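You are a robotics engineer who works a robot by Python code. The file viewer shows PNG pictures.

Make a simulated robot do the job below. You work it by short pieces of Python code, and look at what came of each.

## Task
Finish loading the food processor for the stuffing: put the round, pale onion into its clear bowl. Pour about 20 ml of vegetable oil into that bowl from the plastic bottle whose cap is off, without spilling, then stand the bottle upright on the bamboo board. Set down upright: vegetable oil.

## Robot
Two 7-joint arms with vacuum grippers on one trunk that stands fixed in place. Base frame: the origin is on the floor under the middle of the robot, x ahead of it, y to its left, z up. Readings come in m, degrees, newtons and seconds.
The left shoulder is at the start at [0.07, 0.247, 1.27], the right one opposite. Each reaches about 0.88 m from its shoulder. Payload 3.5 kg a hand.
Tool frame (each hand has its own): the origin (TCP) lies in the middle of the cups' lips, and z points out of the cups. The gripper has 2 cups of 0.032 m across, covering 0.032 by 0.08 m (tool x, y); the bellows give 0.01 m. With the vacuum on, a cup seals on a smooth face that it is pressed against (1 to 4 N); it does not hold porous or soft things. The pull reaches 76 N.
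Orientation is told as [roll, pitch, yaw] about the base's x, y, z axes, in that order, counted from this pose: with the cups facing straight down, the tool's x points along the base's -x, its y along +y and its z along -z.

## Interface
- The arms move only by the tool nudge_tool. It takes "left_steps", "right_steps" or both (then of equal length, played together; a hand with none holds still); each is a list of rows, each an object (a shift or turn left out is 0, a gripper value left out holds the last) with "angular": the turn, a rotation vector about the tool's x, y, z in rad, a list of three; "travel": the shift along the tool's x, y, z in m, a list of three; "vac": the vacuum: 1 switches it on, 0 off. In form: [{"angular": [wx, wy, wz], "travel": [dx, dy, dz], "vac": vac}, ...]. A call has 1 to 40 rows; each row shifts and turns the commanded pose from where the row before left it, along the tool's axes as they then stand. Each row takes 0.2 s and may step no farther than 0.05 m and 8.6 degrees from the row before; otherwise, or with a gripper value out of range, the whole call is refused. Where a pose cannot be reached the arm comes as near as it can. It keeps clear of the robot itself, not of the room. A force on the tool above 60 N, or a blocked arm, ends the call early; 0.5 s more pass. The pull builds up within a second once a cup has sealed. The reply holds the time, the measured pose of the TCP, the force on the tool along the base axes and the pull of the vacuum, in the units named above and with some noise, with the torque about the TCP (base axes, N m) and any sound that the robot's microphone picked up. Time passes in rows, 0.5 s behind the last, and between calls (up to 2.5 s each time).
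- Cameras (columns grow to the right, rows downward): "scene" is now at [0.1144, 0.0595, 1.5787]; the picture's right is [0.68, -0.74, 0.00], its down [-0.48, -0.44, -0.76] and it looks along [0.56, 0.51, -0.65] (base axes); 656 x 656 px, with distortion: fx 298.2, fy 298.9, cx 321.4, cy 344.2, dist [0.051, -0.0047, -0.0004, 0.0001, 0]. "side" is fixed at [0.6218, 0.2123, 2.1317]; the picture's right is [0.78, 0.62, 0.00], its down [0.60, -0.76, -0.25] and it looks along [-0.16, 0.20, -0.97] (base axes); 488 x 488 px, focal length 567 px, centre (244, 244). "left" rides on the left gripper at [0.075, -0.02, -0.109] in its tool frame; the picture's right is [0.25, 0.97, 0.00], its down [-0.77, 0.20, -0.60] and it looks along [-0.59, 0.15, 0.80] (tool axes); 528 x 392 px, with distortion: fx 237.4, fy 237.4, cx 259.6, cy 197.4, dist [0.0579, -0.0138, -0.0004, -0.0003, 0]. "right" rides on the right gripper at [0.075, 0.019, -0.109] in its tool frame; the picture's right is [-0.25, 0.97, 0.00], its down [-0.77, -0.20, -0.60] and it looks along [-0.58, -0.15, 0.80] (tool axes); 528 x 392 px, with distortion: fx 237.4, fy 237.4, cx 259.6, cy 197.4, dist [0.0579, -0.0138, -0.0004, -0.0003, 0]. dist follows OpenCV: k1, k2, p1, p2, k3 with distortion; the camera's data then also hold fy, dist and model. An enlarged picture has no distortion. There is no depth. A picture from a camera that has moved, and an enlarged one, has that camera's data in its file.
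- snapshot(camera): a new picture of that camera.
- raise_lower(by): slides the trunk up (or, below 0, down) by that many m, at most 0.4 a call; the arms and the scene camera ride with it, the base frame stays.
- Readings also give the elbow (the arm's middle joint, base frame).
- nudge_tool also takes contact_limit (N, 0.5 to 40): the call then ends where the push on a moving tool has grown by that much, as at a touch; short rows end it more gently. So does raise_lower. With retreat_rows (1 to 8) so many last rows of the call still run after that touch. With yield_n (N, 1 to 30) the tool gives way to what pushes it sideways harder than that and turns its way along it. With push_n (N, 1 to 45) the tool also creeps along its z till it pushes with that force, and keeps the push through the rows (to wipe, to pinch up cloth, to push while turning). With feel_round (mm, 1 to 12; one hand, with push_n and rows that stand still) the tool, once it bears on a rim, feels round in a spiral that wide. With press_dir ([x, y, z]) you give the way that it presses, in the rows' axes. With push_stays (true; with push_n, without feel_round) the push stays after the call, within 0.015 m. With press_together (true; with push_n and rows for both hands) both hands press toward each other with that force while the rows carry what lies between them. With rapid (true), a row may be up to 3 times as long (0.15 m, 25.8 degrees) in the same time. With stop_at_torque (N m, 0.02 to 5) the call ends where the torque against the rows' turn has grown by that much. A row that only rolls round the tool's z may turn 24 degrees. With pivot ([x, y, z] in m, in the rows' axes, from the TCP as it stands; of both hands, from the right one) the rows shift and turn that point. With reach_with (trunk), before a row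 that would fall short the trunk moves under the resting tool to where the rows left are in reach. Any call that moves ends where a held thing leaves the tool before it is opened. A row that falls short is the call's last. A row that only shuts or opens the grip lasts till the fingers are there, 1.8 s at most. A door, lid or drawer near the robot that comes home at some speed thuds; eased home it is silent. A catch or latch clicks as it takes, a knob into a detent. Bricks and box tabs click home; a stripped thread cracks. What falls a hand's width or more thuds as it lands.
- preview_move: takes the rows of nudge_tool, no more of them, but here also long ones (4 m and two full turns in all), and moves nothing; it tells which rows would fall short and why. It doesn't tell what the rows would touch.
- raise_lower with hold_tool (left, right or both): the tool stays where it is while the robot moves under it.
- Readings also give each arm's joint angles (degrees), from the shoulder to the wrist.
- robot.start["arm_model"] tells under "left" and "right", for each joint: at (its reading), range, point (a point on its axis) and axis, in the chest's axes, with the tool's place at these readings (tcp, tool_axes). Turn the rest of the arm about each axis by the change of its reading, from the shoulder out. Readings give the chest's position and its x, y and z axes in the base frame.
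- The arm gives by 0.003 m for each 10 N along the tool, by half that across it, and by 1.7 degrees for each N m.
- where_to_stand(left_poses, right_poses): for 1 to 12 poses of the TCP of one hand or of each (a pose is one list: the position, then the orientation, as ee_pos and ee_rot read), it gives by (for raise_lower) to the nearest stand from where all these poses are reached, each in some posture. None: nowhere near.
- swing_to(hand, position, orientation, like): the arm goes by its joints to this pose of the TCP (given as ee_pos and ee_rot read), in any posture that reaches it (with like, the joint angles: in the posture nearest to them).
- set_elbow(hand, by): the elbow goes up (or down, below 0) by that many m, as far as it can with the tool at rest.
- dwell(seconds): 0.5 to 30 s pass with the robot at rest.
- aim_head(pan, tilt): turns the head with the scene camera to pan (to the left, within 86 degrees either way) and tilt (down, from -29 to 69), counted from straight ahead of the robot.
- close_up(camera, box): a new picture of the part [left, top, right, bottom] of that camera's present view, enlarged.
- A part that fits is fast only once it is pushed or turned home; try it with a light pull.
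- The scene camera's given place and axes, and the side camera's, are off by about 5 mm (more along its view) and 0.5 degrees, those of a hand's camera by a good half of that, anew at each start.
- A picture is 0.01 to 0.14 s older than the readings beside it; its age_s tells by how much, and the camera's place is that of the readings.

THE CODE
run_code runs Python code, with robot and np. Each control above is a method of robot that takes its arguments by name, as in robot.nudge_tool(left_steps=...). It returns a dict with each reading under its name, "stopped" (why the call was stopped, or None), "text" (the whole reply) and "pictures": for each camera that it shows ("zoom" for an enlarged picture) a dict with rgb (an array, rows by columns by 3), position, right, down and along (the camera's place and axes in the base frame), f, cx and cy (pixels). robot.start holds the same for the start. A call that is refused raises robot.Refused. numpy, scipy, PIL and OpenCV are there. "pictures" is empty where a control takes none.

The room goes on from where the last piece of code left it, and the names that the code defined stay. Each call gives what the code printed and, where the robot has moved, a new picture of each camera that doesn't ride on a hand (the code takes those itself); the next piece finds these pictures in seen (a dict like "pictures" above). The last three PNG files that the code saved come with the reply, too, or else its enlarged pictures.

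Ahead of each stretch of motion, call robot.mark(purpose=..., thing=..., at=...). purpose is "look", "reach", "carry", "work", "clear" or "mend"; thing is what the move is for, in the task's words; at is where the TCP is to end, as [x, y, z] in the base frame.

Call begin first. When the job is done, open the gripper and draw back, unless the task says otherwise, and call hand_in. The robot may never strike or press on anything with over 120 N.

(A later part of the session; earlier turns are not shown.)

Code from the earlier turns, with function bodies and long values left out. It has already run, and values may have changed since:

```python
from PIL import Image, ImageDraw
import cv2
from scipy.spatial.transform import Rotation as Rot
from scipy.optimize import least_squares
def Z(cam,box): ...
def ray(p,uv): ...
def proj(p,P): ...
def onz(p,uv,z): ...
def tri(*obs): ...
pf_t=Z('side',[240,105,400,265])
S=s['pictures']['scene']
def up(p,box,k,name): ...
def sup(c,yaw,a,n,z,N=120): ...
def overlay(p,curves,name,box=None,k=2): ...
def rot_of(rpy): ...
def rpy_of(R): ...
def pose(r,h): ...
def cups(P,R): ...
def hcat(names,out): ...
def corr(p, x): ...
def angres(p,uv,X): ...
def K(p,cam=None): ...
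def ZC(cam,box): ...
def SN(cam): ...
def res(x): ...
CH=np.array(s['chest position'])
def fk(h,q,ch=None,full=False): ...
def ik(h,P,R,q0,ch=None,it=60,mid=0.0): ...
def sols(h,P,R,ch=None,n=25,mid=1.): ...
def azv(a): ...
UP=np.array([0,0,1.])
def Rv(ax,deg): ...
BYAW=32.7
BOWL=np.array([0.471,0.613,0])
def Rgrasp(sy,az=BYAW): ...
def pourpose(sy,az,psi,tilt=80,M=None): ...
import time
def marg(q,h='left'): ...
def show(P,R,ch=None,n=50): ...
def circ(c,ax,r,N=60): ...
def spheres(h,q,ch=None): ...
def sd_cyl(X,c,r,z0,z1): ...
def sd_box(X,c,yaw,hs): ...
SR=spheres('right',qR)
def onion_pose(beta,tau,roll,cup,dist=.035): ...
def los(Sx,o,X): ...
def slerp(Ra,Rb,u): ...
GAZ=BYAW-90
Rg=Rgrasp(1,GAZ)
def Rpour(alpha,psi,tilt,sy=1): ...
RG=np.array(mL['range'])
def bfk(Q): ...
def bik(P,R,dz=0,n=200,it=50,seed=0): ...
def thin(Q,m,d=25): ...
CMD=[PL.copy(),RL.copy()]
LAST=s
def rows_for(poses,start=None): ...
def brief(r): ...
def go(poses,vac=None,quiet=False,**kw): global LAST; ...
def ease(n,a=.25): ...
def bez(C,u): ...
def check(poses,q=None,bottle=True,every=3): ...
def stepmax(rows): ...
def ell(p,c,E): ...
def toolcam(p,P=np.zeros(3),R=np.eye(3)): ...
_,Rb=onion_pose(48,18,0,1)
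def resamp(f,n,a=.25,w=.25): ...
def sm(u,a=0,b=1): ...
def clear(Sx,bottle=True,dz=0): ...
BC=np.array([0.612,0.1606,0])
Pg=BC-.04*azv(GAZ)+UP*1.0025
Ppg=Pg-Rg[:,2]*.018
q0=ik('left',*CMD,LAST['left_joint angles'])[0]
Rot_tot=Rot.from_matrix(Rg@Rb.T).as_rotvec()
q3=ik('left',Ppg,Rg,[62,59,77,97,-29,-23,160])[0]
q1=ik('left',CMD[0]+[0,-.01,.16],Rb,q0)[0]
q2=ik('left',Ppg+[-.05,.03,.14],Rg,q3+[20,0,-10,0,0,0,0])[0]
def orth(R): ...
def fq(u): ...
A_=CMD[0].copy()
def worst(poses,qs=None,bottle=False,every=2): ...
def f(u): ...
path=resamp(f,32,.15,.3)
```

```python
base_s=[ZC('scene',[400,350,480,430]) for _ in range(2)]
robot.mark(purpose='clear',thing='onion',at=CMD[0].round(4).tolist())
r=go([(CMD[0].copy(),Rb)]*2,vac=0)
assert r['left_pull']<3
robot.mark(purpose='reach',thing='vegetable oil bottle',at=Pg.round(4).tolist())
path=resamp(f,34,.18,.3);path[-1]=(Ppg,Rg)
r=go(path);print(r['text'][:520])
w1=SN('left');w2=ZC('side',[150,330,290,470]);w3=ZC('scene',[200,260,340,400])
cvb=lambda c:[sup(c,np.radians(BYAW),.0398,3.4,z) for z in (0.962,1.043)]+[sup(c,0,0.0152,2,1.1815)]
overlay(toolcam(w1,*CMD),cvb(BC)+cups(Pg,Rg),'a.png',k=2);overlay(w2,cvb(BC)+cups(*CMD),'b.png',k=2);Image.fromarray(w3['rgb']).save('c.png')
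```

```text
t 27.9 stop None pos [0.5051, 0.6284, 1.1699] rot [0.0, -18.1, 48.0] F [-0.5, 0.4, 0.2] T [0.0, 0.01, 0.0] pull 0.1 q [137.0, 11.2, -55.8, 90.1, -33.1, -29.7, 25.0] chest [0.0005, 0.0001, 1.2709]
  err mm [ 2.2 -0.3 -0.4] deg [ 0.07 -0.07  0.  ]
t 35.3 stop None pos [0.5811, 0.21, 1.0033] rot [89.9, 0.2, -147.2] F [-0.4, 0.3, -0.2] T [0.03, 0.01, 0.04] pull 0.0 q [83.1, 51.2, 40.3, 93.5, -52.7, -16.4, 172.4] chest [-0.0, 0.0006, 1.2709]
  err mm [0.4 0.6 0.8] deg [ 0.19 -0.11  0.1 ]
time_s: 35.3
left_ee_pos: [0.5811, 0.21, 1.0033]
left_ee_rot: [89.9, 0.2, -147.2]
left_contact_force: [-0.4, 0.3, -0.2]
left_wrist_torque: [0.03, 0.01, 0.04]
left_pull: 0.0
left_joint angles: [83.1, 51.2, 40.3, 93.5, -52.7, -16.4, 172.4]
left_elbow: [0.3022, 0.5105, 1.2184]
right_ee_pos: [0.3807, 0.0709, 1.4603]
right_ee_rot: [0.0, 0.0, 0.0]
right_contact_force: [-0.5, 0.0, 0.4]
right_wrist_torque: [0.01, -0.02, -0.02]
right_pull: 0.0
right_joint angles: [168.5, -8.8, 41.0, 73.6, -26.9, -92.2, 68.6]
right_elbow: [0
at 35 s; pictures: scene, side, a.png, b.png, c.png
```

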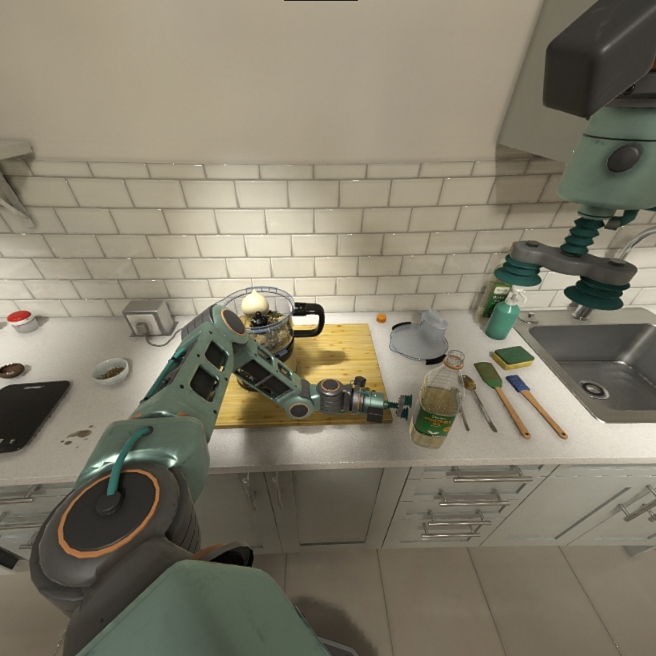

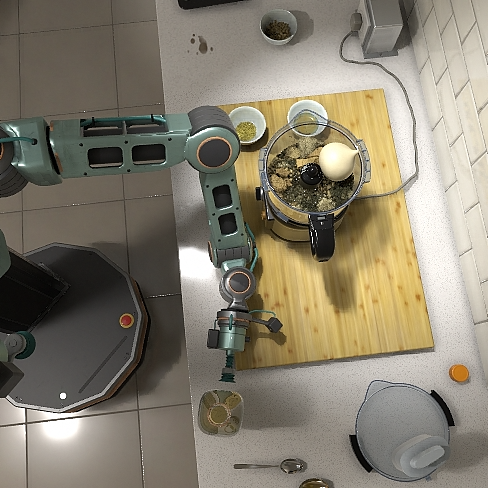

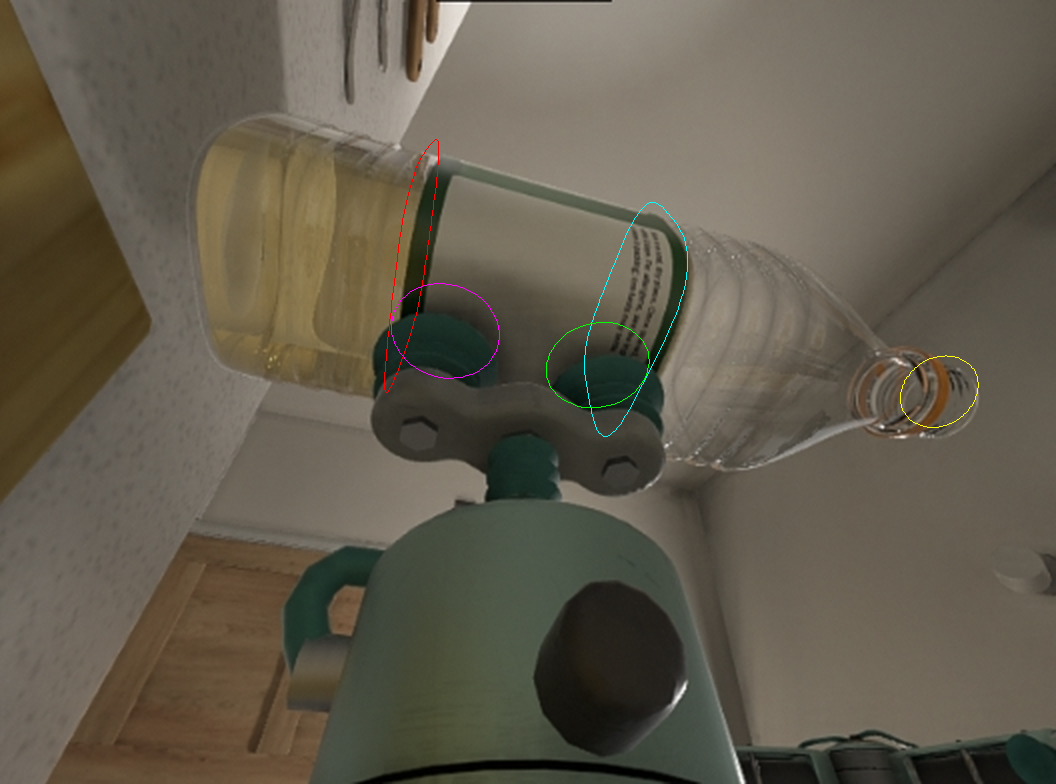

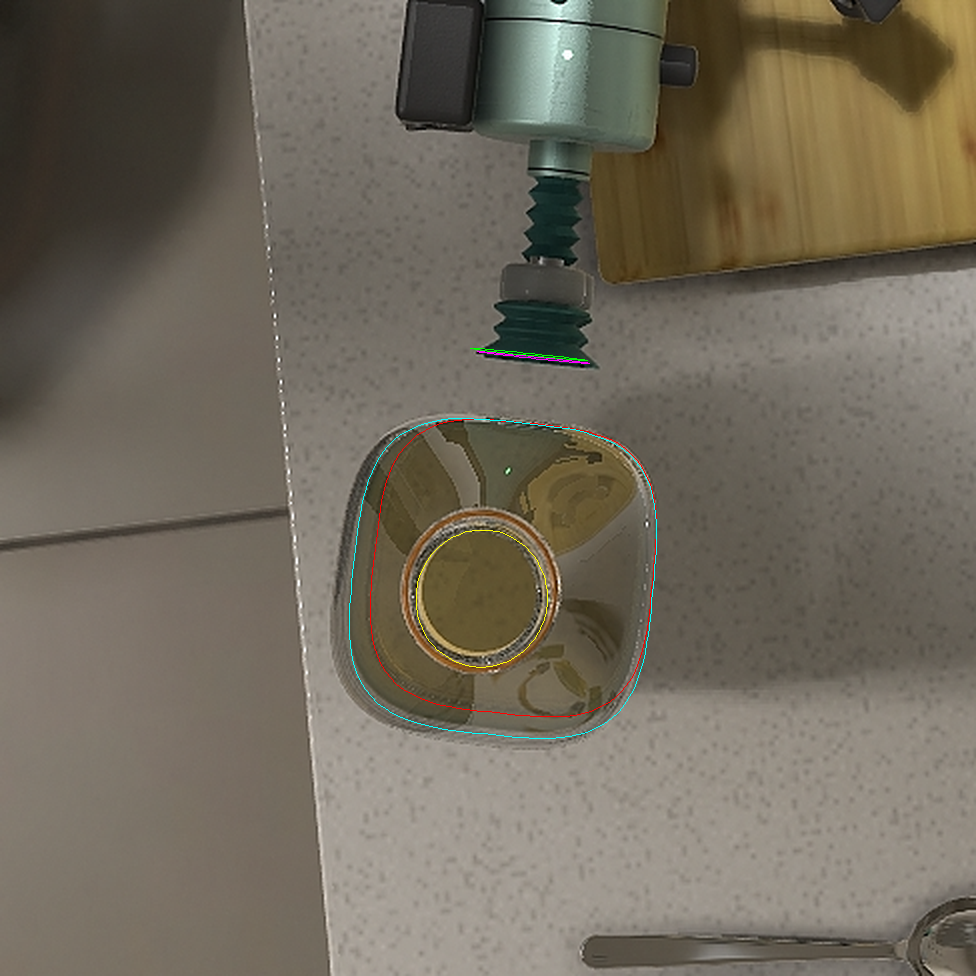

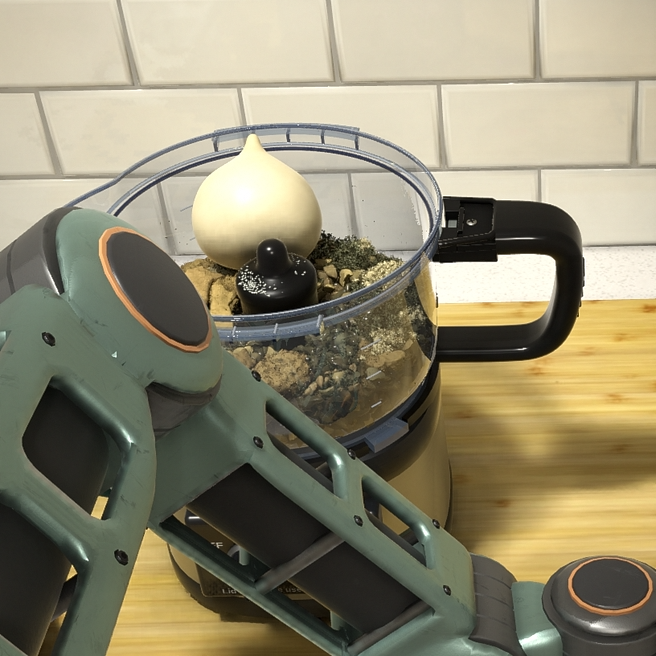

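```python
BZ=.032;MT=np.array([0,.179,BZ])
BS=np.array([(0,-.062,BZ,.046),(0,-.02,BZ,.046),(0,.02,BZ,.046),(0,.055,BZ,.046),(0,.085,BZ,.045),(0,.115,BZ,.034),(0,.14,BZ,.024),(0,.165,BZ,.02)])
TS=np.array([(0,0,-.135,.04),(0,0,-.10,.034),(0,0,-.07,.03),(-.037,0,-.08,.027),(.085,-.022,-.122,.028)])
def bsph(Q):
    t,Rt,P,A=bfk(Q);X=[];r=[]
    for u in(.5,.75,1):X.append(P[:,1]+(P[:,3]-P[:,1])*u);r.append(.06)
    for u in np.linspace(.25,1,4):X.append(P[:,3]+(P[:,4]-P[:,3])*u);r.append(.05)
    X.append(P[:,5]);r.append(.052)
    for b in np.r_[TS,BS]:X.append(t+Rt@b[:3]);r.append(b[3])
    return np.stack(X,1),np.array(r),t,Rt
def sdf(X):
    return np.stack([np.minimum(sd_cyl(X,BOWL,.095,.92,1.165),sd_cyl(X,BOWL,.1,1.14,1.165)),sd_box(X,BOWL+azv(-46)*.14+UP*1.11,-46,np.array([.045,.021,.05])),sd_box(X,BOWL+azv(-136)*.09+UP*.98,-46,np.array([.055,.02,.035])),(np.linalg.norm(X[:,None]-SR[None,8:,:3],axis=2)-SR[8:,3]).min(1)-.02],1)
ALPHA=110;PSI=70
Mp=BOWL+[-.011,-.046,1.222];Rpp=Rpour(ALPHA,PSI,68);Ppp=Mp-Rpp@MT
Q,m=bik(Ppp,Rpp,0,300)
for i in sorted(thin(Q,m,20),key=lambda i:Q[i,2]):
    X,rr_,_,_=bsph(Q[i:i+1]);print(Q[i].round(),round(m[i]),(sdf(X[0])-rr_[:,None]).min(0),los(spheres('left',Q[i]),S['position'],Mp-UP*.05))
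qa=ik('left',Pg+UP*.03,Rg,LAST['left_joint angles'])[0]
def optim(qa,Pe,Re,qinit,N=16,tmax=50,zmin=.96):
    U=np.linspace(0,1,N+1)[1:];Q0=qa+(qinit-qa)*U[:,None]
    tl=np.minimum(tmax,8+U*200)+(70-tmax)*sm(U,.7,1)
    def res(x):
        Q=x.reshape(N,7);X,rr_,t,Rt=bsph(Q);Qa=np.r_[[qa],Q];ta=np.r_[bfk(qa[None])[0],t]
        tilt=np.degrees(np.arccos(np.clip(Rt[:,2,1],-1,1)))
        d=(sdf(X.reshape(-1,3)).reshape(N,-1,4)-rr_[None,:,None]).min(1)
        low=(t+Rt@[0,-.1,BZ])[:,2]-.046*np.sin(np.radians(tilt))
        mg=np.minimum(Q-RG[:,0],RG[:,1]-Q)
        return np.r_[np.diff(Qa,axis=0).ravel()/15,np.diff(Qa,2,axis=0).ravel()/4,np.diff(ta,axis=0).ravel()*50,np.diff(ta,2,axis=0).ravel()*150,np.maximum(0,np.minimum(12,1+U*60)[:,None]-mg).ravel()/2,np.maximum(0,tilt-tl)/1.5,np.maximum(0,.035-.02*sm(U,.8,1)[:,None]-d).ravel()*300,np.maximum(0,np.minimum(zmin,.93+U*.3)-low)*300,(t[-1]-Pe)*3000,Rot.from_matrix(Rt[-1]@Re.T).as_rotvec()*500]
    r=least_squares(res,Q0.ravel(),max_nfev=60);return r.x.reshape(N,7),r.cost
t0=time.time();QQ={}
for tmax in(45,55):
    Qo,c=optim(qa,Ppp,Rpp,Q[np.argmin(np.abs(Q[:,4]+10))],tmax=tmax);QQ[tmax]=Qo;X,rr_,t,Rt=bsph(Qo);print(tmax,c,time.time()-t0)
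    for i in range(len(Qo)):print(Qo[i].round(),t[i].round(3),'tilt',round(np.degrees(np.arccos(Rt[i,2,1]))),'dir',round(np.degrees(np.arctan2(Rt[i,1,1],Rt[i,0,1]))),'z',Rt[i,:,2].round(2),(sdf(X[i])-rr_[:,None]).min(0).round(3))
```

```text
[ -37.  144. -140.  112.   81.   -9.  -15.] 3 [-0.0085  0.0156  0.1314  0.1124] 0.051
[149. -21. -29. 117.  -9. -23.   8.] 2 [-0.0085  0.0156  0.1314 -0.0455] -0.03
[155.  -5. -11. 117.  17. -22.   1.] 15 [-0.0085  0.0156  0.1314  0.0281] -0.023
[155.  11.   6. 116.  41. -20.  -6.] 15 [-0.0085  0.0156  0.1314  0.1011] 0.019
[151.  25.  22. 114.  63. -15. -11.] 19 [-0.0085  0.0156  0.1314  0.1104] 0.043
45 58.021818060042385 2.359001398086548
[ 92.  55.  43. 102. -39. -18. 166.] [0.574 0.187 1.054] tilt 6 dir -119 z [ 0.47 -0.88 -0.06] [0.031 0.096 0.055 0.273]
[100.  56.  39. 104. -32. -23. 161.] [0.56  0.184 1.072] tilt 14 dir -124 z [ 0.36 -0.92 -0.14] [0.034 0.089 0.078 0.243]
[109.  55.  36. 104. -25. -31. 155.] [0.546 0.185 1.084] tilt 23 dir -131 z [ 0.22 -0.94 -0.24] [0.034 0.077 0.11  0.222]
[115.  52.  32. 103. -18. -41. 147.] [0.533 0.19  1.093] tilt 31 dir -137 z [ 0.06 -0.93 -0.36] [0.05  0.065 0.146 0.211]
[121.  48.  29. 100. -12. -51. 140.] [0.521 0.199 1.1  ] tilt 38 dir -144 z [-0.11 -0.87 -0.47] [0.071 0.061 0.185 0.21 ]
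[125.  42.  26.  96.  -6. -62. 131.] [0.509 0.212 1.106] tilt 43 dir -151 z [-0.28 -0.77 -0.57] [0.104 0.071 0.222 0.214]
[127.  35.  22.  93.   0. -71. 121.] [0.499 0.226 1.111] tilt 45 dir -157 z [-0.43 -0.63 -0.64] [0.139 0.088 0.223 0.22 ]
[129.  27.  18.  90.   6. -80. 111.] [0.49  0.241 1.116] tilt 45 dir -162 z [-0.56 -0.48 -0.68] [0.17  0.106 0.225 0.2  ]
[130.  19.  12.  88.  11. -86.  99.] [0.482 0.258 1.121] tilt 44 dir -166 z [-0.65 -0.34 -0.68] [0.171 0.119 0.207 0.167]
[130.  12.   6.  87.  16. -90.  87.] [0.476 0.275 1.126] tilt 43 dir -169 z [-0.7  -0.21 -0.68] [0.163 0.125 0.189 0.128]
[131.   6.   0.  87.  20. -90.  74.] [0.473 0.293 1.132] tilt 44 dir -174 z [-0.71 -0.1  -0.69] [0.155 0.116 0.173 0.092]
[133.   0.  -4.  89.  22. -87.  61.] [0.473 0.312 1.14 ] tilt 47 dir 177 z [-0.68  0.02 -0.73] [0.148 0.109 0.161 0.063]
[137.  -3.  -7.  93.  24. -78.  47.] [0.477 0.332 1.148] tilt 53 dir 164 z [-0.57  0.16 -0.8 ] [0.123 0.106 0.149 0.048]
[142.  -5.  -8.  99.  23. -63.  32.] [0.485 0.353 1.159] tilt 61 dir 147 z [-0.38  0.3  -0.87] [0.074 0.102 0.133 0.028]
[149.  -6.  -8. 108.  21. -45.  17.] [0.497 0.375 1.17 ] tilt 67 dir 128 z [-0.11  0.4  -0.91] [0.019 0.068 0.12  0.019]
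[155.  -5. -10. 117.  18. -22.   1.] [0.51  0.397 1.183] tilt 68 dir 110 z [ 0.2   0.45 -0.87] [-0.008  0.016  0.132  0.032]
55 53.78248570856185 4.992549657821655
[ 92.  55.  43. 102. -39. -17. 165.] [0.576 0.189 1.054] tilt 7 dir -125 z [ 0.48 -0.88 -0.05] [0.032 0.097 0.055 0.273]
[100.  56.  39. 105. -32. -22. 158.] [0.564 0.186 1.072] tilt 16 dir -129 z [ 0.39 -0.91 -0.13] [0.035 0.09  0.078 0.243]
[109.  55.  35. 105. -25. -29. 151.] [0.552 0.187 1.086] tilt 26 dir -134 z [ 0.27 -0.93 -0.24] [0.034 0.079 0.11  0.224]
[116.  53.  32. 104. -18. -37. 143.] [0.541 0.192 1.095] tilt 36 dir -140 z [ 0.13 -0.92 -0.36] [0.05  0.067 0.147 0.216]
[123.  49.  28. 101. -11. -46. 134.] [0.53  0.201 1.103] tilt 45 dir -147 z [-0.03 -0.87 -0.49] [0.073 0.064 0.189 0.219]
[127.  43.  25.  99.  -4. -55. 125.] [0.52  0.212 1.109] tilt 51 dir -154 z [-0.18 -0.77 -0.61] [0.109 0.077 0.224 0.227]
[131.  35.  21.  96.   2. -64. 115.] [0.51  0.226 1.115] tilt 54 dir -160 z [-0.31 -0.63 -0.71] [0.148 0.098 0.227 0.237]
[133.  28.  17.  93.   8. -71. 104.] [0.501 0.24  1.12 ] tilt 55 dir -166 z [-0.43 -0.48 -0.77] [0.175 0.119 0.232 0.204]
[134.  20.  13.  92.  14. -76.  93.] [0.493 0.256 1.126] tilt 55 dir -170 z [-0.51 -0.32 -0.8 ] [0.175 0.136 0.22  0.17 ]
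[135.  13.   8.  91.  19. -79.  81.] [0.487 0.273 1.132] tilt 54 dir -174 z [-0.57 -0.18 -0.81] [0.17  0.13  0.202 0.132]
[136.   6.   3.  91.  24. -80.  69.] [0.483 0.29  1.139] tilt 55 dir -180 z [-0.58 -0.04 -0.82] [0.165 0.125 0.185 0.097]
[138.   1.  -1.  93.  27. -76.  56.] [0.482 0.309 1.146] tilt 57 dir 172 z [-0.54  0.09 -0.83] [0.153 0.121 0.17  0.071]
[141.  -3.  -3.  96.  28. -69.  43.] [0.484 0.329 1.155] tilt 60 dir 160 z [-0.45  0.23 -0.87] [0.116 0.115 0.153 0.044]
[145.  -4.  -4. 102.  27. -57.  30.] [0.491 0.35  1.164] tilt 65 dir 144 z [-0.28  0.34 -0.9 ] [0.069 0.099 0.134 0.028]
[150.  -4.  -5. 109.  25. -41.  15.] [0.5   0.373 1.174] tilt 68 dir 127 z [-0.06  0.42 -0.9 ] [0.018 0.064 0.124 0.026]
[155.  -2.  -8. 117.  21. -22.  -0.] [0.51  0.397 1.183] tilt 68 dir 110 z [ 0.2   0.45 -0.87] [-0.008  0.016  0.132  0.044]
at 35 s; pictures: none, as the robot has not moved
```

```python
A_=CMD[0].copy()
ds=[.004,.008,.012,.0145,.0165,.0185,.0205,.0225,.0245]
path=[(A_+Rg@[-.0015*min(1,d/.012),0,d],Rg) for d in ds]
r=go(path,vac=1,contact_limit=14);print('went',Rg.T@(pose(r,'left')[0]-A_))
w1=SN('left');w2=ZC('side',[150,330,290,470]);w3=ZC('scene',[370,335,490,455])
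overlay(toolcam(w1,*CMD),cvb(BC),'a.png',k=2);overlay(w2,cvb(BC)+cups(*CMD),'b.png',k=1);overlay(w3,cvb(BC),'c.png',k=1)
```

```text
t 38.1 stop None pos [0.5928, 0.1781, 1.0046] rot [89.0, 0.5, -147.7] F [-0.2, -1.2, 0.1] T [-0.11, 0.03, -0.01] pull 75.2 q [85.0, 44.7, 41.3, 96.6, -48.0, -7.7, 169.2] chest [0.0016, 0.0436, 1.2726]
  err mm [ 0.2 -9.9  2.1] deg [ 1.11  0.12 -0.4 ]
went [-0.0067  0.0021  0.0329]
at 38 s; pictures: scene, side, a.png, b.png, c.png
```

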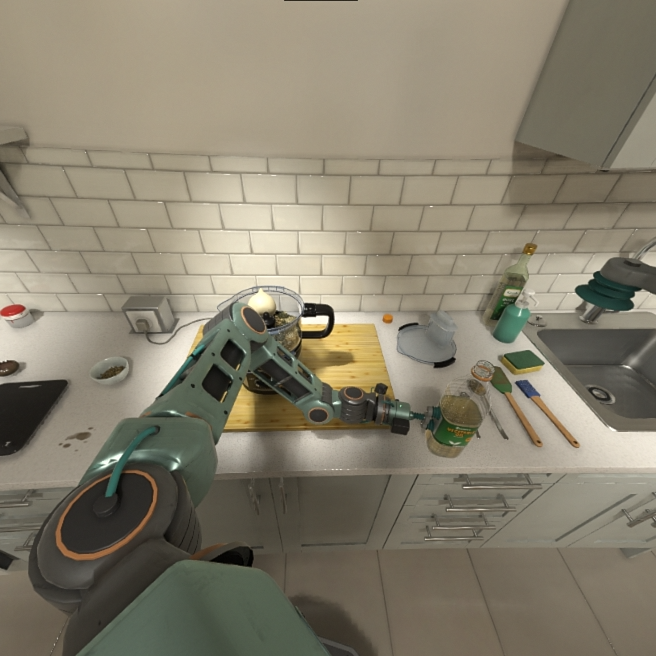

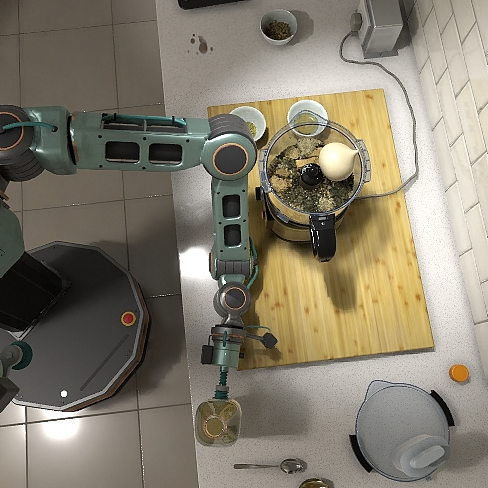

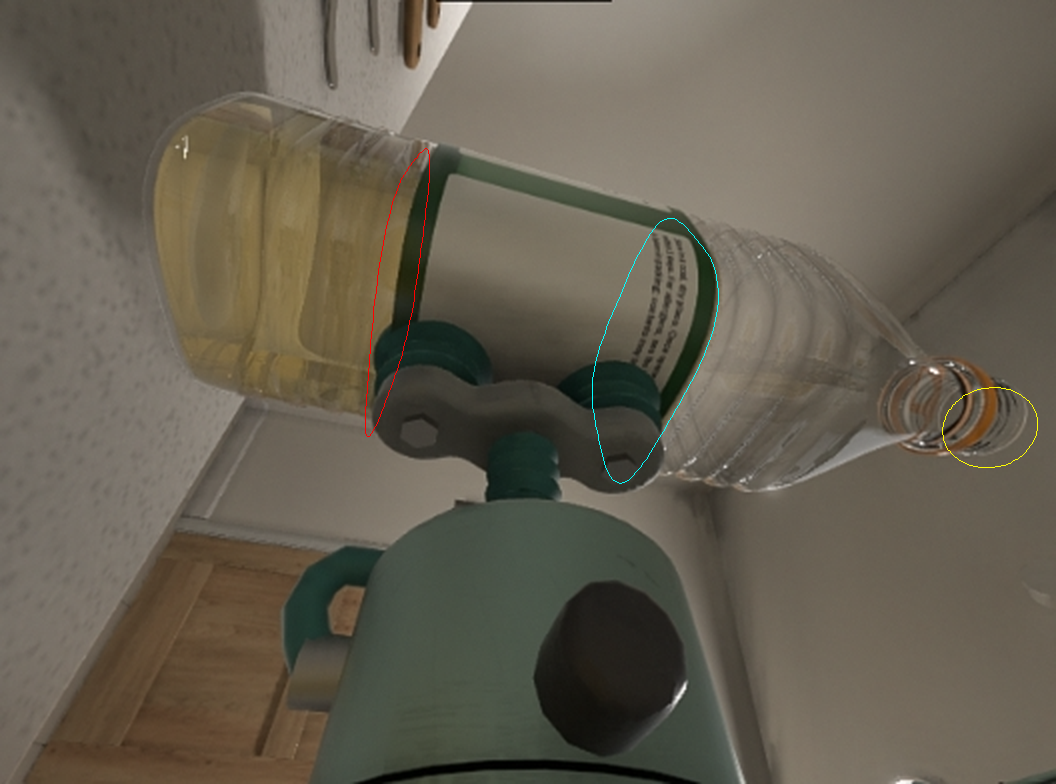

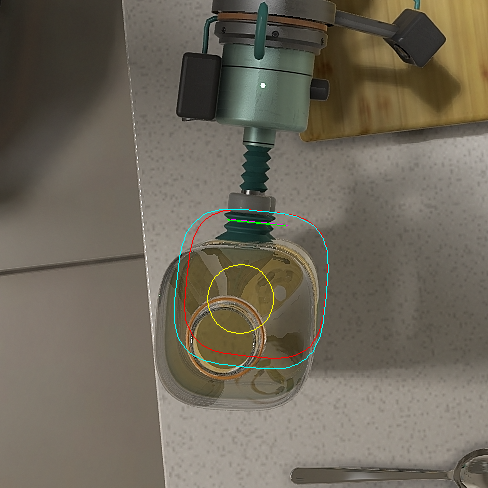

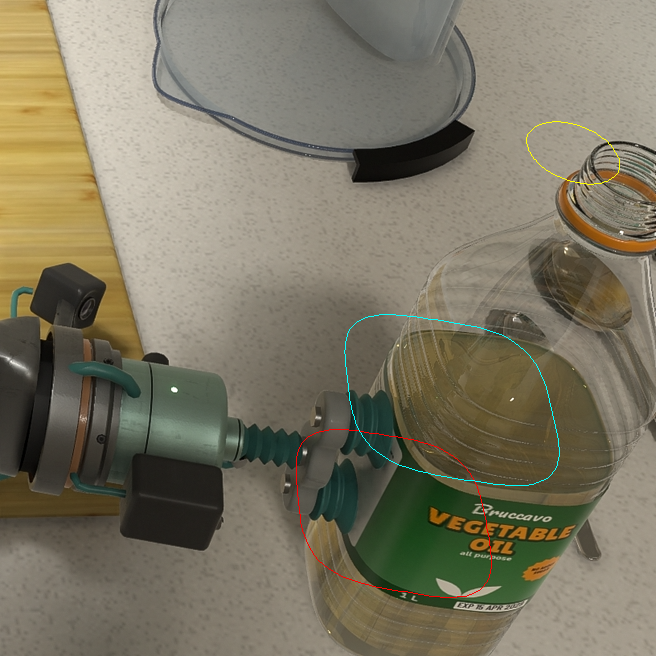

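```python
print(LAST['text']);r=robot.dwell(seconds=2);print('-----');print(r['text']);LAST=r
print('err',pose(r,'left')[0]-CMD[0])
w1=SN('left');w2=ZC('side',[150,330,290,470]);w3=ZC('scene',[380,340,500,460])
overlay(w2,cvb(BC)+cups(*CMD),'b.png',k=1);overlay(w3,cvb(BC),'c.png',k=1)
```

```text
time_s: 38.1
left_ee_pos: [0.5928, 0.1781, 1.0046]
left_ee_rot: [89.0, 0.5, -147.7]
left_contact_force: [-0.2, -1.2, 0.1]
left_wrist_torque: [-0.11, 0.03, -0.01]
left_pull: 75.2
left_joint angles: [85.0, 44.7, 41.3, 96.6, -48.0, -7.7, 169.2]
left_elbow: [0.3358, 0.4833, 1.2251]
right_ee_pos: [0.3904, 0.0607, 1.4664]
right_ee_rot: [3.1, 0.5, 0.0]
right_contact_force: [-0.2, -0.4, 0.0]
right_wrist_torque: [0.01, 0.0, -0.03]
right_pull: 0.1
right_joint angles: [172.0, -1.7, 34.1, 82.4, -31.4, -87.2, 65.4]
right_elbow: [0.1437, -0.2201, 1.6191]
left joints allow a turn about the tool's z of: [350.0, 0.0]
the left forearm leant on something, up to 8 N
trunk travel left (down, up): [-0.766, 0.074]
chest position: [0.0016, 0.0436, 1.2726]
chest axes: [[1.0, -0.0009, -0.0012], [0.0009, 0.9994, -0.0343], [0.0012, 0.0343, 0.9994]]
head pan, tilt: [42.6, 40.6]
-----
time_s: 42.7
left_ee_pos: [0.5921, 0.1911, 1.0036]
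left_ee_rot: [89.7, 0.2, -147.6]
left_contact_force: [0.7, -0.9, 0.8]
left_mean force: [-0.24, -0.6, -0.16]
left_wrist_torque: [-0.1, 0.06, -0.01]
left_pull: 75.9
left_joint angles: [84.9, 44.4, 41.4, 96.6, -47.9, -7.3, 169.0]
left_elbow: [0.3359, 0.4829, 1.2228]
right_ee_pos: [0.3919, 0.0794, 1.4686]
right_ee_rot: [2.5, 0.1, 0.1]
right_contact_force: [-0.1, -0.6, 0.2]
right_mean force: [-0.1, 0.21, -0.01]
right_wrist_torque: [-0.02, -0.01, 0.05]
right_pull: 0.0
right_joint angles: [172.0, -1.7, 33.3, 82.1, -31.9, -87.1, 64.8]
right_elbow: [0.1437, -0.2201, 1.6191]
trunk travel left (down, up): [-0.766, 0.074]
chest position: [0.001, 0.0619, 1.2731]
chest axes: [[1.0, 0.0, -0.0002], [0.0, 0.9988, -0.0487], [0.0002, 0.0487, 0.9988]]
head pan, tilt: [42.6, 40.6]
err [-0.0005  0.0031  0.0011]
at 43 s; pictures: scene, side, b.png, c.png
```

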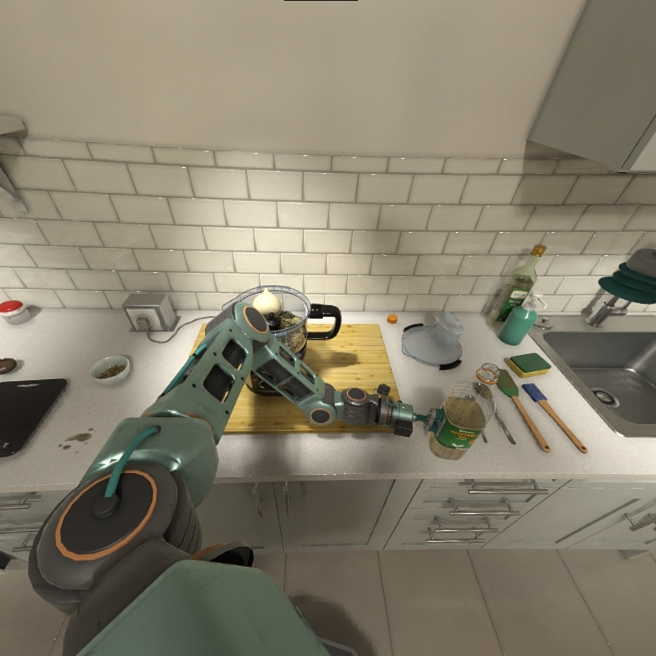

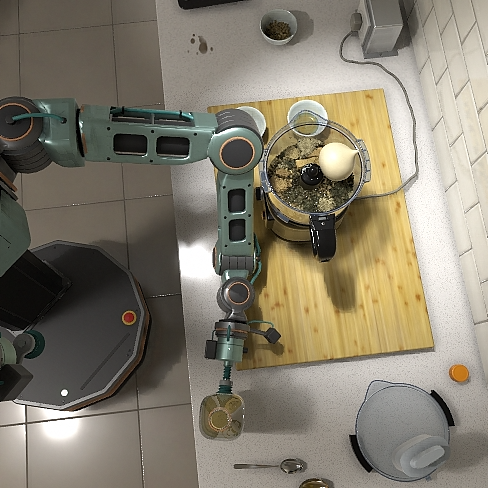

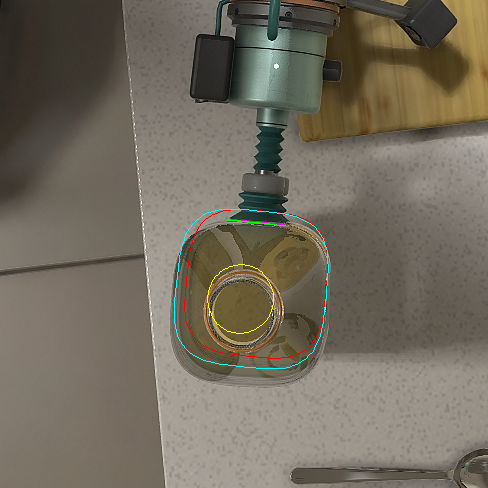

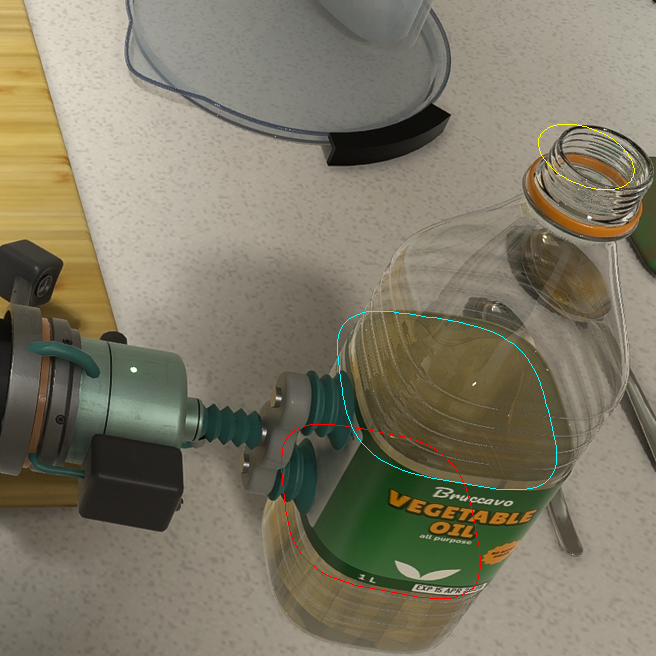

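```python
def chest(r): return np.array(r['chest position']),orth(np.array(r['chest axes']).T)
def wsph(h,q,r):
    c,Rc=chest(r);Sx=spheres(h,q,np.zeros(3));Sx[:,:3]=Sx[:,:3]@Rc.T+c;return Sx
c,Rc=chest(LAST)
for h in('left','right'):
    q=LAST[h+'_joint angles'];t,Rt,Pj,A=fk(h,q,np.zeros(3),True);print(h,'leaned',c+Rc@t,rpy_of(Rc@orth(Rt)),'elbow',c+Rc@Pj[3],'upright',CH+t,CH+Pj[3])
print(clear(wsph('left',LAST['left_joint angles'],LAST),False))
w=Z('side',[240,105,400,265])
a=cv2.cvtColor(pf_t['rgb'],cv2.COLOR_RGB2GRAY);b=cv2.cvtColor(w['rgb'],cv2.COLOR_RGB2GRAY)
for nm,(x0,y0,x1,y1) in{'handle':(215,335,285,400),'herb':(230,270,300,320),'spout':(160,8,230,40)}.items():
    mt=cv2.matchTemplate(b,a[y0:y1,x0:x1],cv2.TM_CCOEFF_NORMED);_,v,_,loc=cv2.minMaxLoc(mt);print(nm,loc[0]-x0,loc[1]-y0,round(v,2))
Image.fromarray(np.hstack([pf_t['rgb'],w['rgb']])).save('a.png')
w2=Z('side',[190,110,370,290]);Image.fromarray(w2['rgb']).resize((976,976)).save('b.png')
w3=Z('right',[330,0,528,147]);Image.fromarray(w3['rgb']).resize((1056,786)).save('c.png')
```

```text
left leaned [0.592  0.1904 1.0021] [  89.7085    0.2355 -147.4271] elbow [0.3373 0.5407 1.2026] upright [0.5914 0.1427 1.0057] [0.3367 0.4828 1.223 ]
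right leaned [0.3934 0.0787 1.4676] [2.4838 0.1603 0.251 ] elbow [ 0.1462 -0.1402  1.6329] upright [0.3927 0.0084 1.4651] [ 0.1455 -0.2183  1.6195]
{'proc': -0.005, 'handle': 0.089, 'panel': 0.02, 'counter': 0.048, 'board': 0.028, 'right': 0.355}
handle 3 1 0.84
herb 1 5 0.45
spout -2 1 0.7
at 43 s; pictures: a.png, b.png, c.png
```

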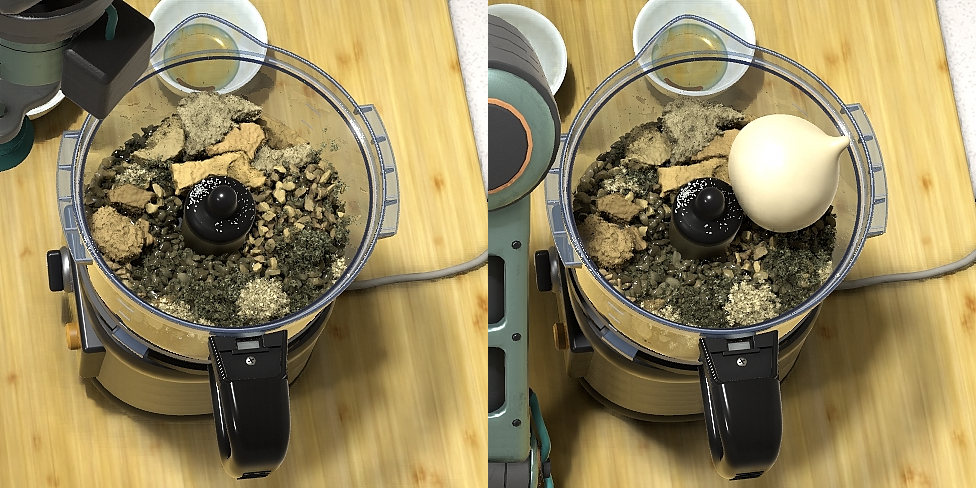

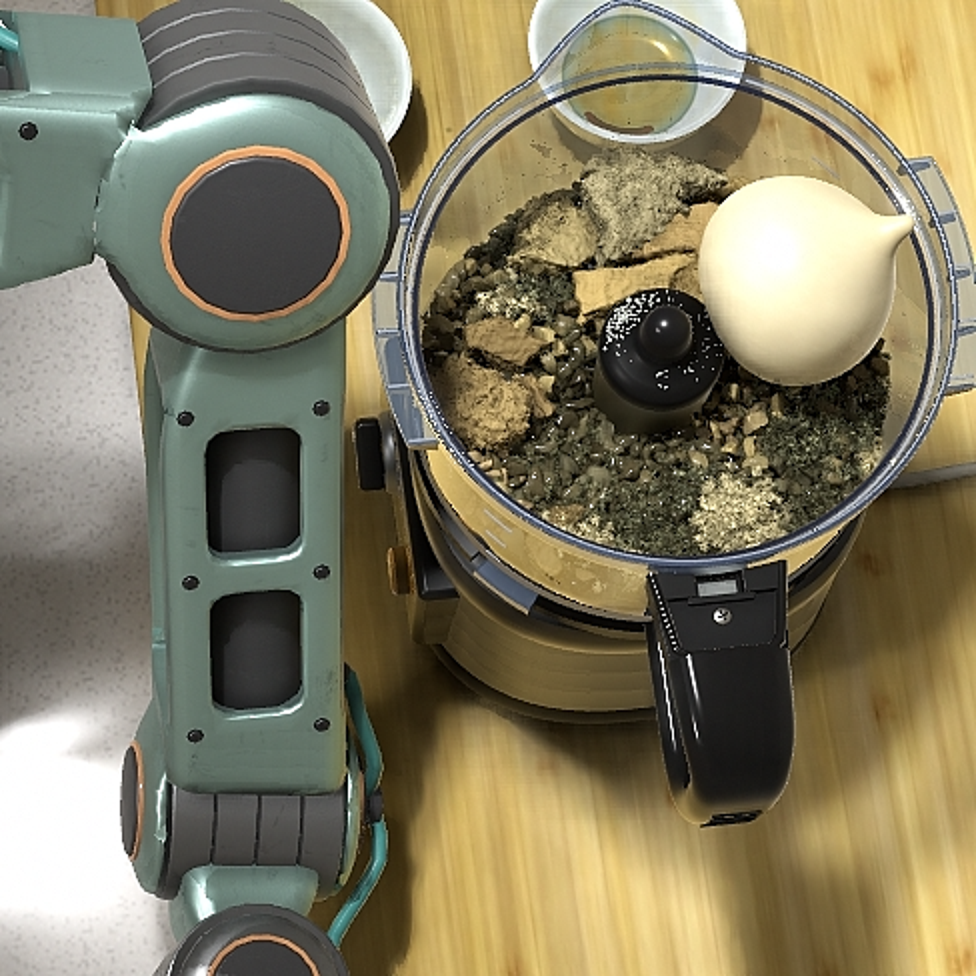

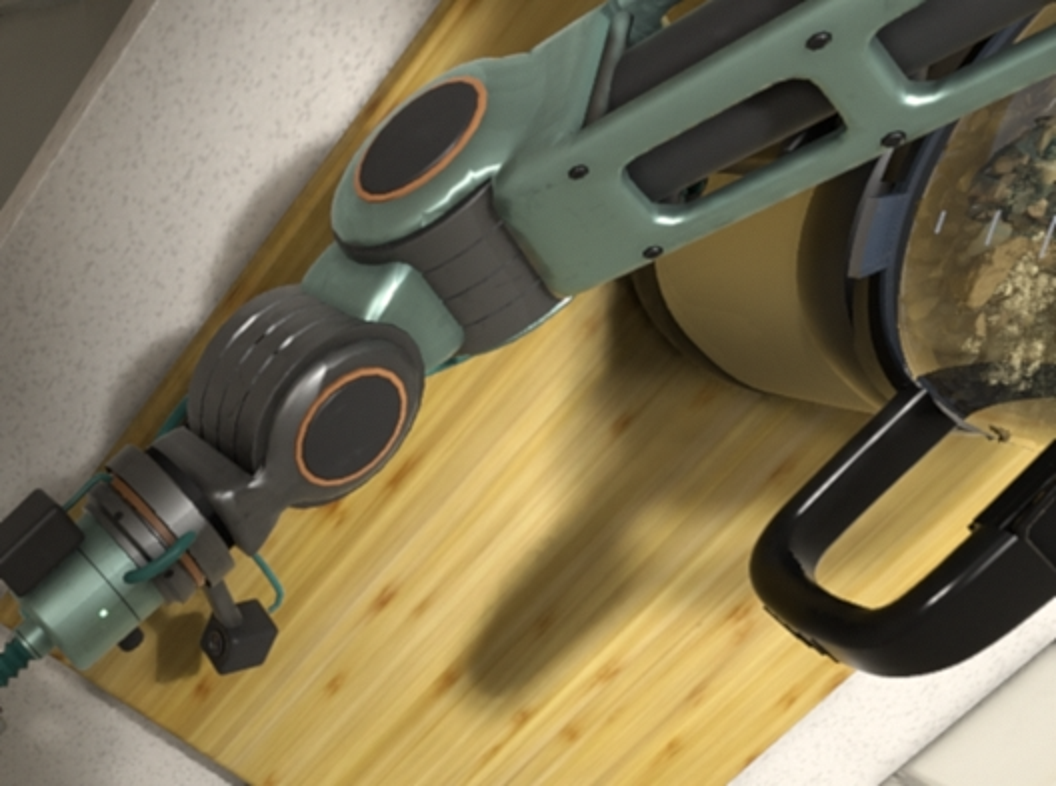

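```python
for i in range(4):
    r=robot.dwell(seconds=0.5);LAST=r;brief(r);print('   ',r['right_ee_pos'],r['right_ee_rot'],r['right_joint angles'],[l for l in r['text'].split('\n') if 'lean' in l or 'sound' in l or 'heard' in l])
```

```text
t 43.2 stop None pos [0.5921, 0.1911, 1.0036] rot [89.7, 0.2, -147.6] F [-0.4, -0.6, 0.8] T [-0.12, 0.11, -0.03] pull 75.2 q [84.9, 44.4, 41.4, 96.6, -47.9, -7.3, 169.0] chest [0.001, 0.062, 1.2731]
    [0.3938, 0.0791, 1.468] [2.6, 0.1, 0.2] [172.0, -1.7, 33.2, 82.2, -31.9, -87.0, 64.7] []
t 43.7 stop None pos [0.592, 0.1911, 1.0035] rot [89.7, 0.2, -147.6] F [-0.2, -1.7, -0.7] T [-0.12, 0.06, -0.05] pull 75.6 q [84.9, 44.4, 41.4, 96.6, -47.9, -7.3, 169.0] chest [0.0009, 0.062, 1.2731]
    [0.3916, 0.0781, 1.4721] [2.2, 0.1, 0.4] [172.0, -1.5, 33.7, 81.5, -31.8, -88.0, 64.9] []
t 44.2 stop None pos [0.592, 0.1911, 1.0036] rot [89.7, 0.2, -147.6] F [-1.1, -1.6, 0.1] T [-0.08, 0.1, -0.01] pull 75.2 q [85.0, 44.4, 41.4, 96.7, -47.9, -7.3, 169.0] chest [0.001, 0.062, 1.2728]
    [0.3915, 0.078, 1.4719] [2.1, -0.2, 0.0] [172.0, -1.8, 32.9, 81.1, -35.0, -87.9, 67.8] []
t 44.8 stop None pos [0.592, 0.1911, 1.0036] rot [89.7, 0.2, -147.6] F [0.8, -1.3, -0.3] T [-0.15, 0.06, -0.01] pull 74.9 q [85.0, 44.4, 41.4, 96.7, -47.9, -7.3, 169.0] chest [0.001, 0.0621, 1.2728]
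    [0.3907, 0.0792, 1.471] [2.1, -0.1, 0.0] [172.0, -1.9, 32.8, 81.3, -35.0, -87.8, 67.7] []
at 45 s; pictures: scene, side
```

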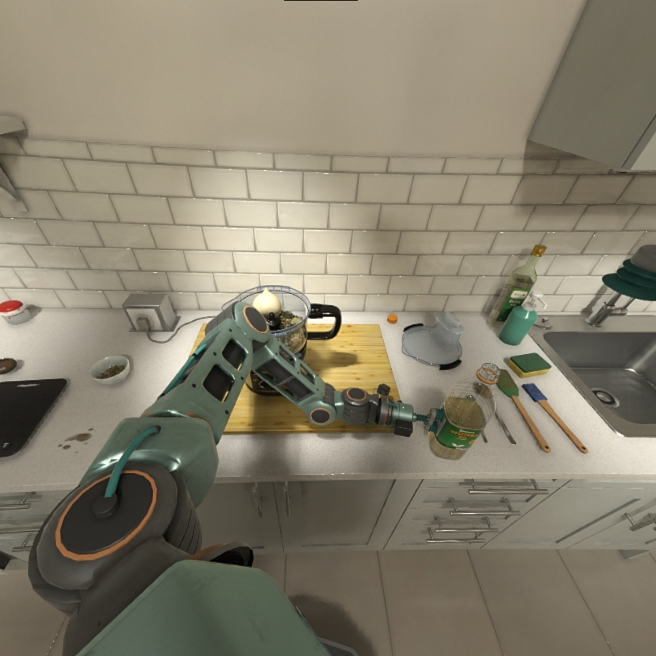

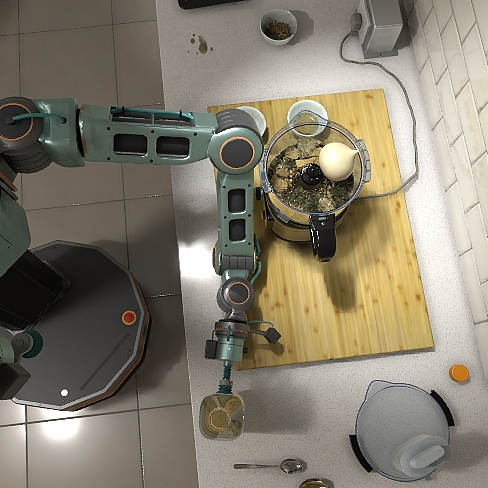

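```python
_bfk=bfk;_fk=fk
CHP,CHR=chest(LAST)
def bfk(Q):
    t,Rt,P,A=_bfk(Q);return (t-CH)@CHR.T+CHP,CHR@Rt,(P-CH)@CHR.T+CHP,A@CHR.T
def fk(h,q,ch=None,full=False):
    t,Rt,P,A=_fk(h,q,np.zeros(3),True);o=(CHP+CHR@t,CHR@Rt,P@CHR.T+CHP,A@CHR.T);return o if full else o[:2]
SR=spheres('right',LAST['right_joint angles'])
print(robot.preview_move(right_steps=[{'travel':[0,0,0.0]}])['text'])
print(robot.preview_move(right_steps=[{'travel':[0,-.01,0.01]}]*5)['text'])
A_=CMD[0].copy();P1=A_+[-.045,-.04,.075];R1=Rv(azv(-35),10)@Rg
lift=[(bez([A_,A_+[-.012,-.012,.035],P1],u),slerp(Rg,R1,sm(u,.1,1.3)/sm(1,.1,1.3))) for u in ease(9,.35)]
check(lift,bottle=False,every=1)
print(robot.preview_move(left_steps=rows_for(lift))['text'])
wb=toolcam(Z('left',[330,90,528,290]));wb2=toolcam(Z('left',[60,30,260,230]))
Image.fromarray(wb['rgb']).resize((1056,786),Image.LANCZOS).save('a.png');Image.fromarray(wb2['rgb']).resize((1056,786),Image.LANCZOS).save('b.png')
```

```text
every row is in reach
right hand would fall short: row 5 (row 5: joint 1, 5 at its end (1 is at the shoulder); short by 0.009 m and 0.0 degrees; another posture of the arm reaches the last pose; with reach_with the robot looks for a place from which the rows are in reach)
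0 [0.592 0.187 1.004] [ 85.  44.  42.  97. -48.  -7. 169.] 0.0 [('proc', -0.005), ('panel', 0.022), ('board', 0.029)]
1 [0.59  0.185 1.01 ] [ 86.  44.  41.  98. -47.  -6. 169.] 0.0 [('proc', -0.005), ('panel', 0.025), ('board', 0.035)]
2 [0.586 0.181 1.02 ] [ 87.  45.  41. 101. -47.  -5. 168.] 0.0 [('proc', -0.004), ('panel', 0.032), ('board', 0.045)]
3 [0.579 0.175 1.032] [ 90.  45.  41. 104. -45.  -3. 166.] 0.0 [('proc', 0.001), ('panel', 0.042), ('board', 0.06)]
4 [0.571 0.168 1.045] [ 92.  46.  40. 108. -43.  -0. 163.] 0.0 [('proc', 0.003), ('panel', 0.055), ('board', 0.076)]
5 [0.562 0.161 1.058] [ 95.  46.  39. 111. -42.   2. 160.] 0.0 [('proc', 0.009), ('panel', 0.07), ('board', 0.094)]
6 [0.555 0.154 1.069] [ 97.  46.  39. 114. -40.   5. 158.] 0.0 [('proc', 0.015), ('panel', 0.083), ('board', 0.11)]
7 [0.549 0.149 1.075] [ 98.  46.  39. 116. -39.   6. 157.] 0.0 [('proc', 0.02), ('panel', 0.091), ('handle', 0.114)]
8 [0.548 0.148 1.078] [ 99.  46.  39. 117. -39.   7. 157.] 0.0 [('proc', 0.021), ('panel', 0.094), ('handle', 0.115)]
every row is in reach
at 45 s; pictures: scene, side, a.png, b.png
```

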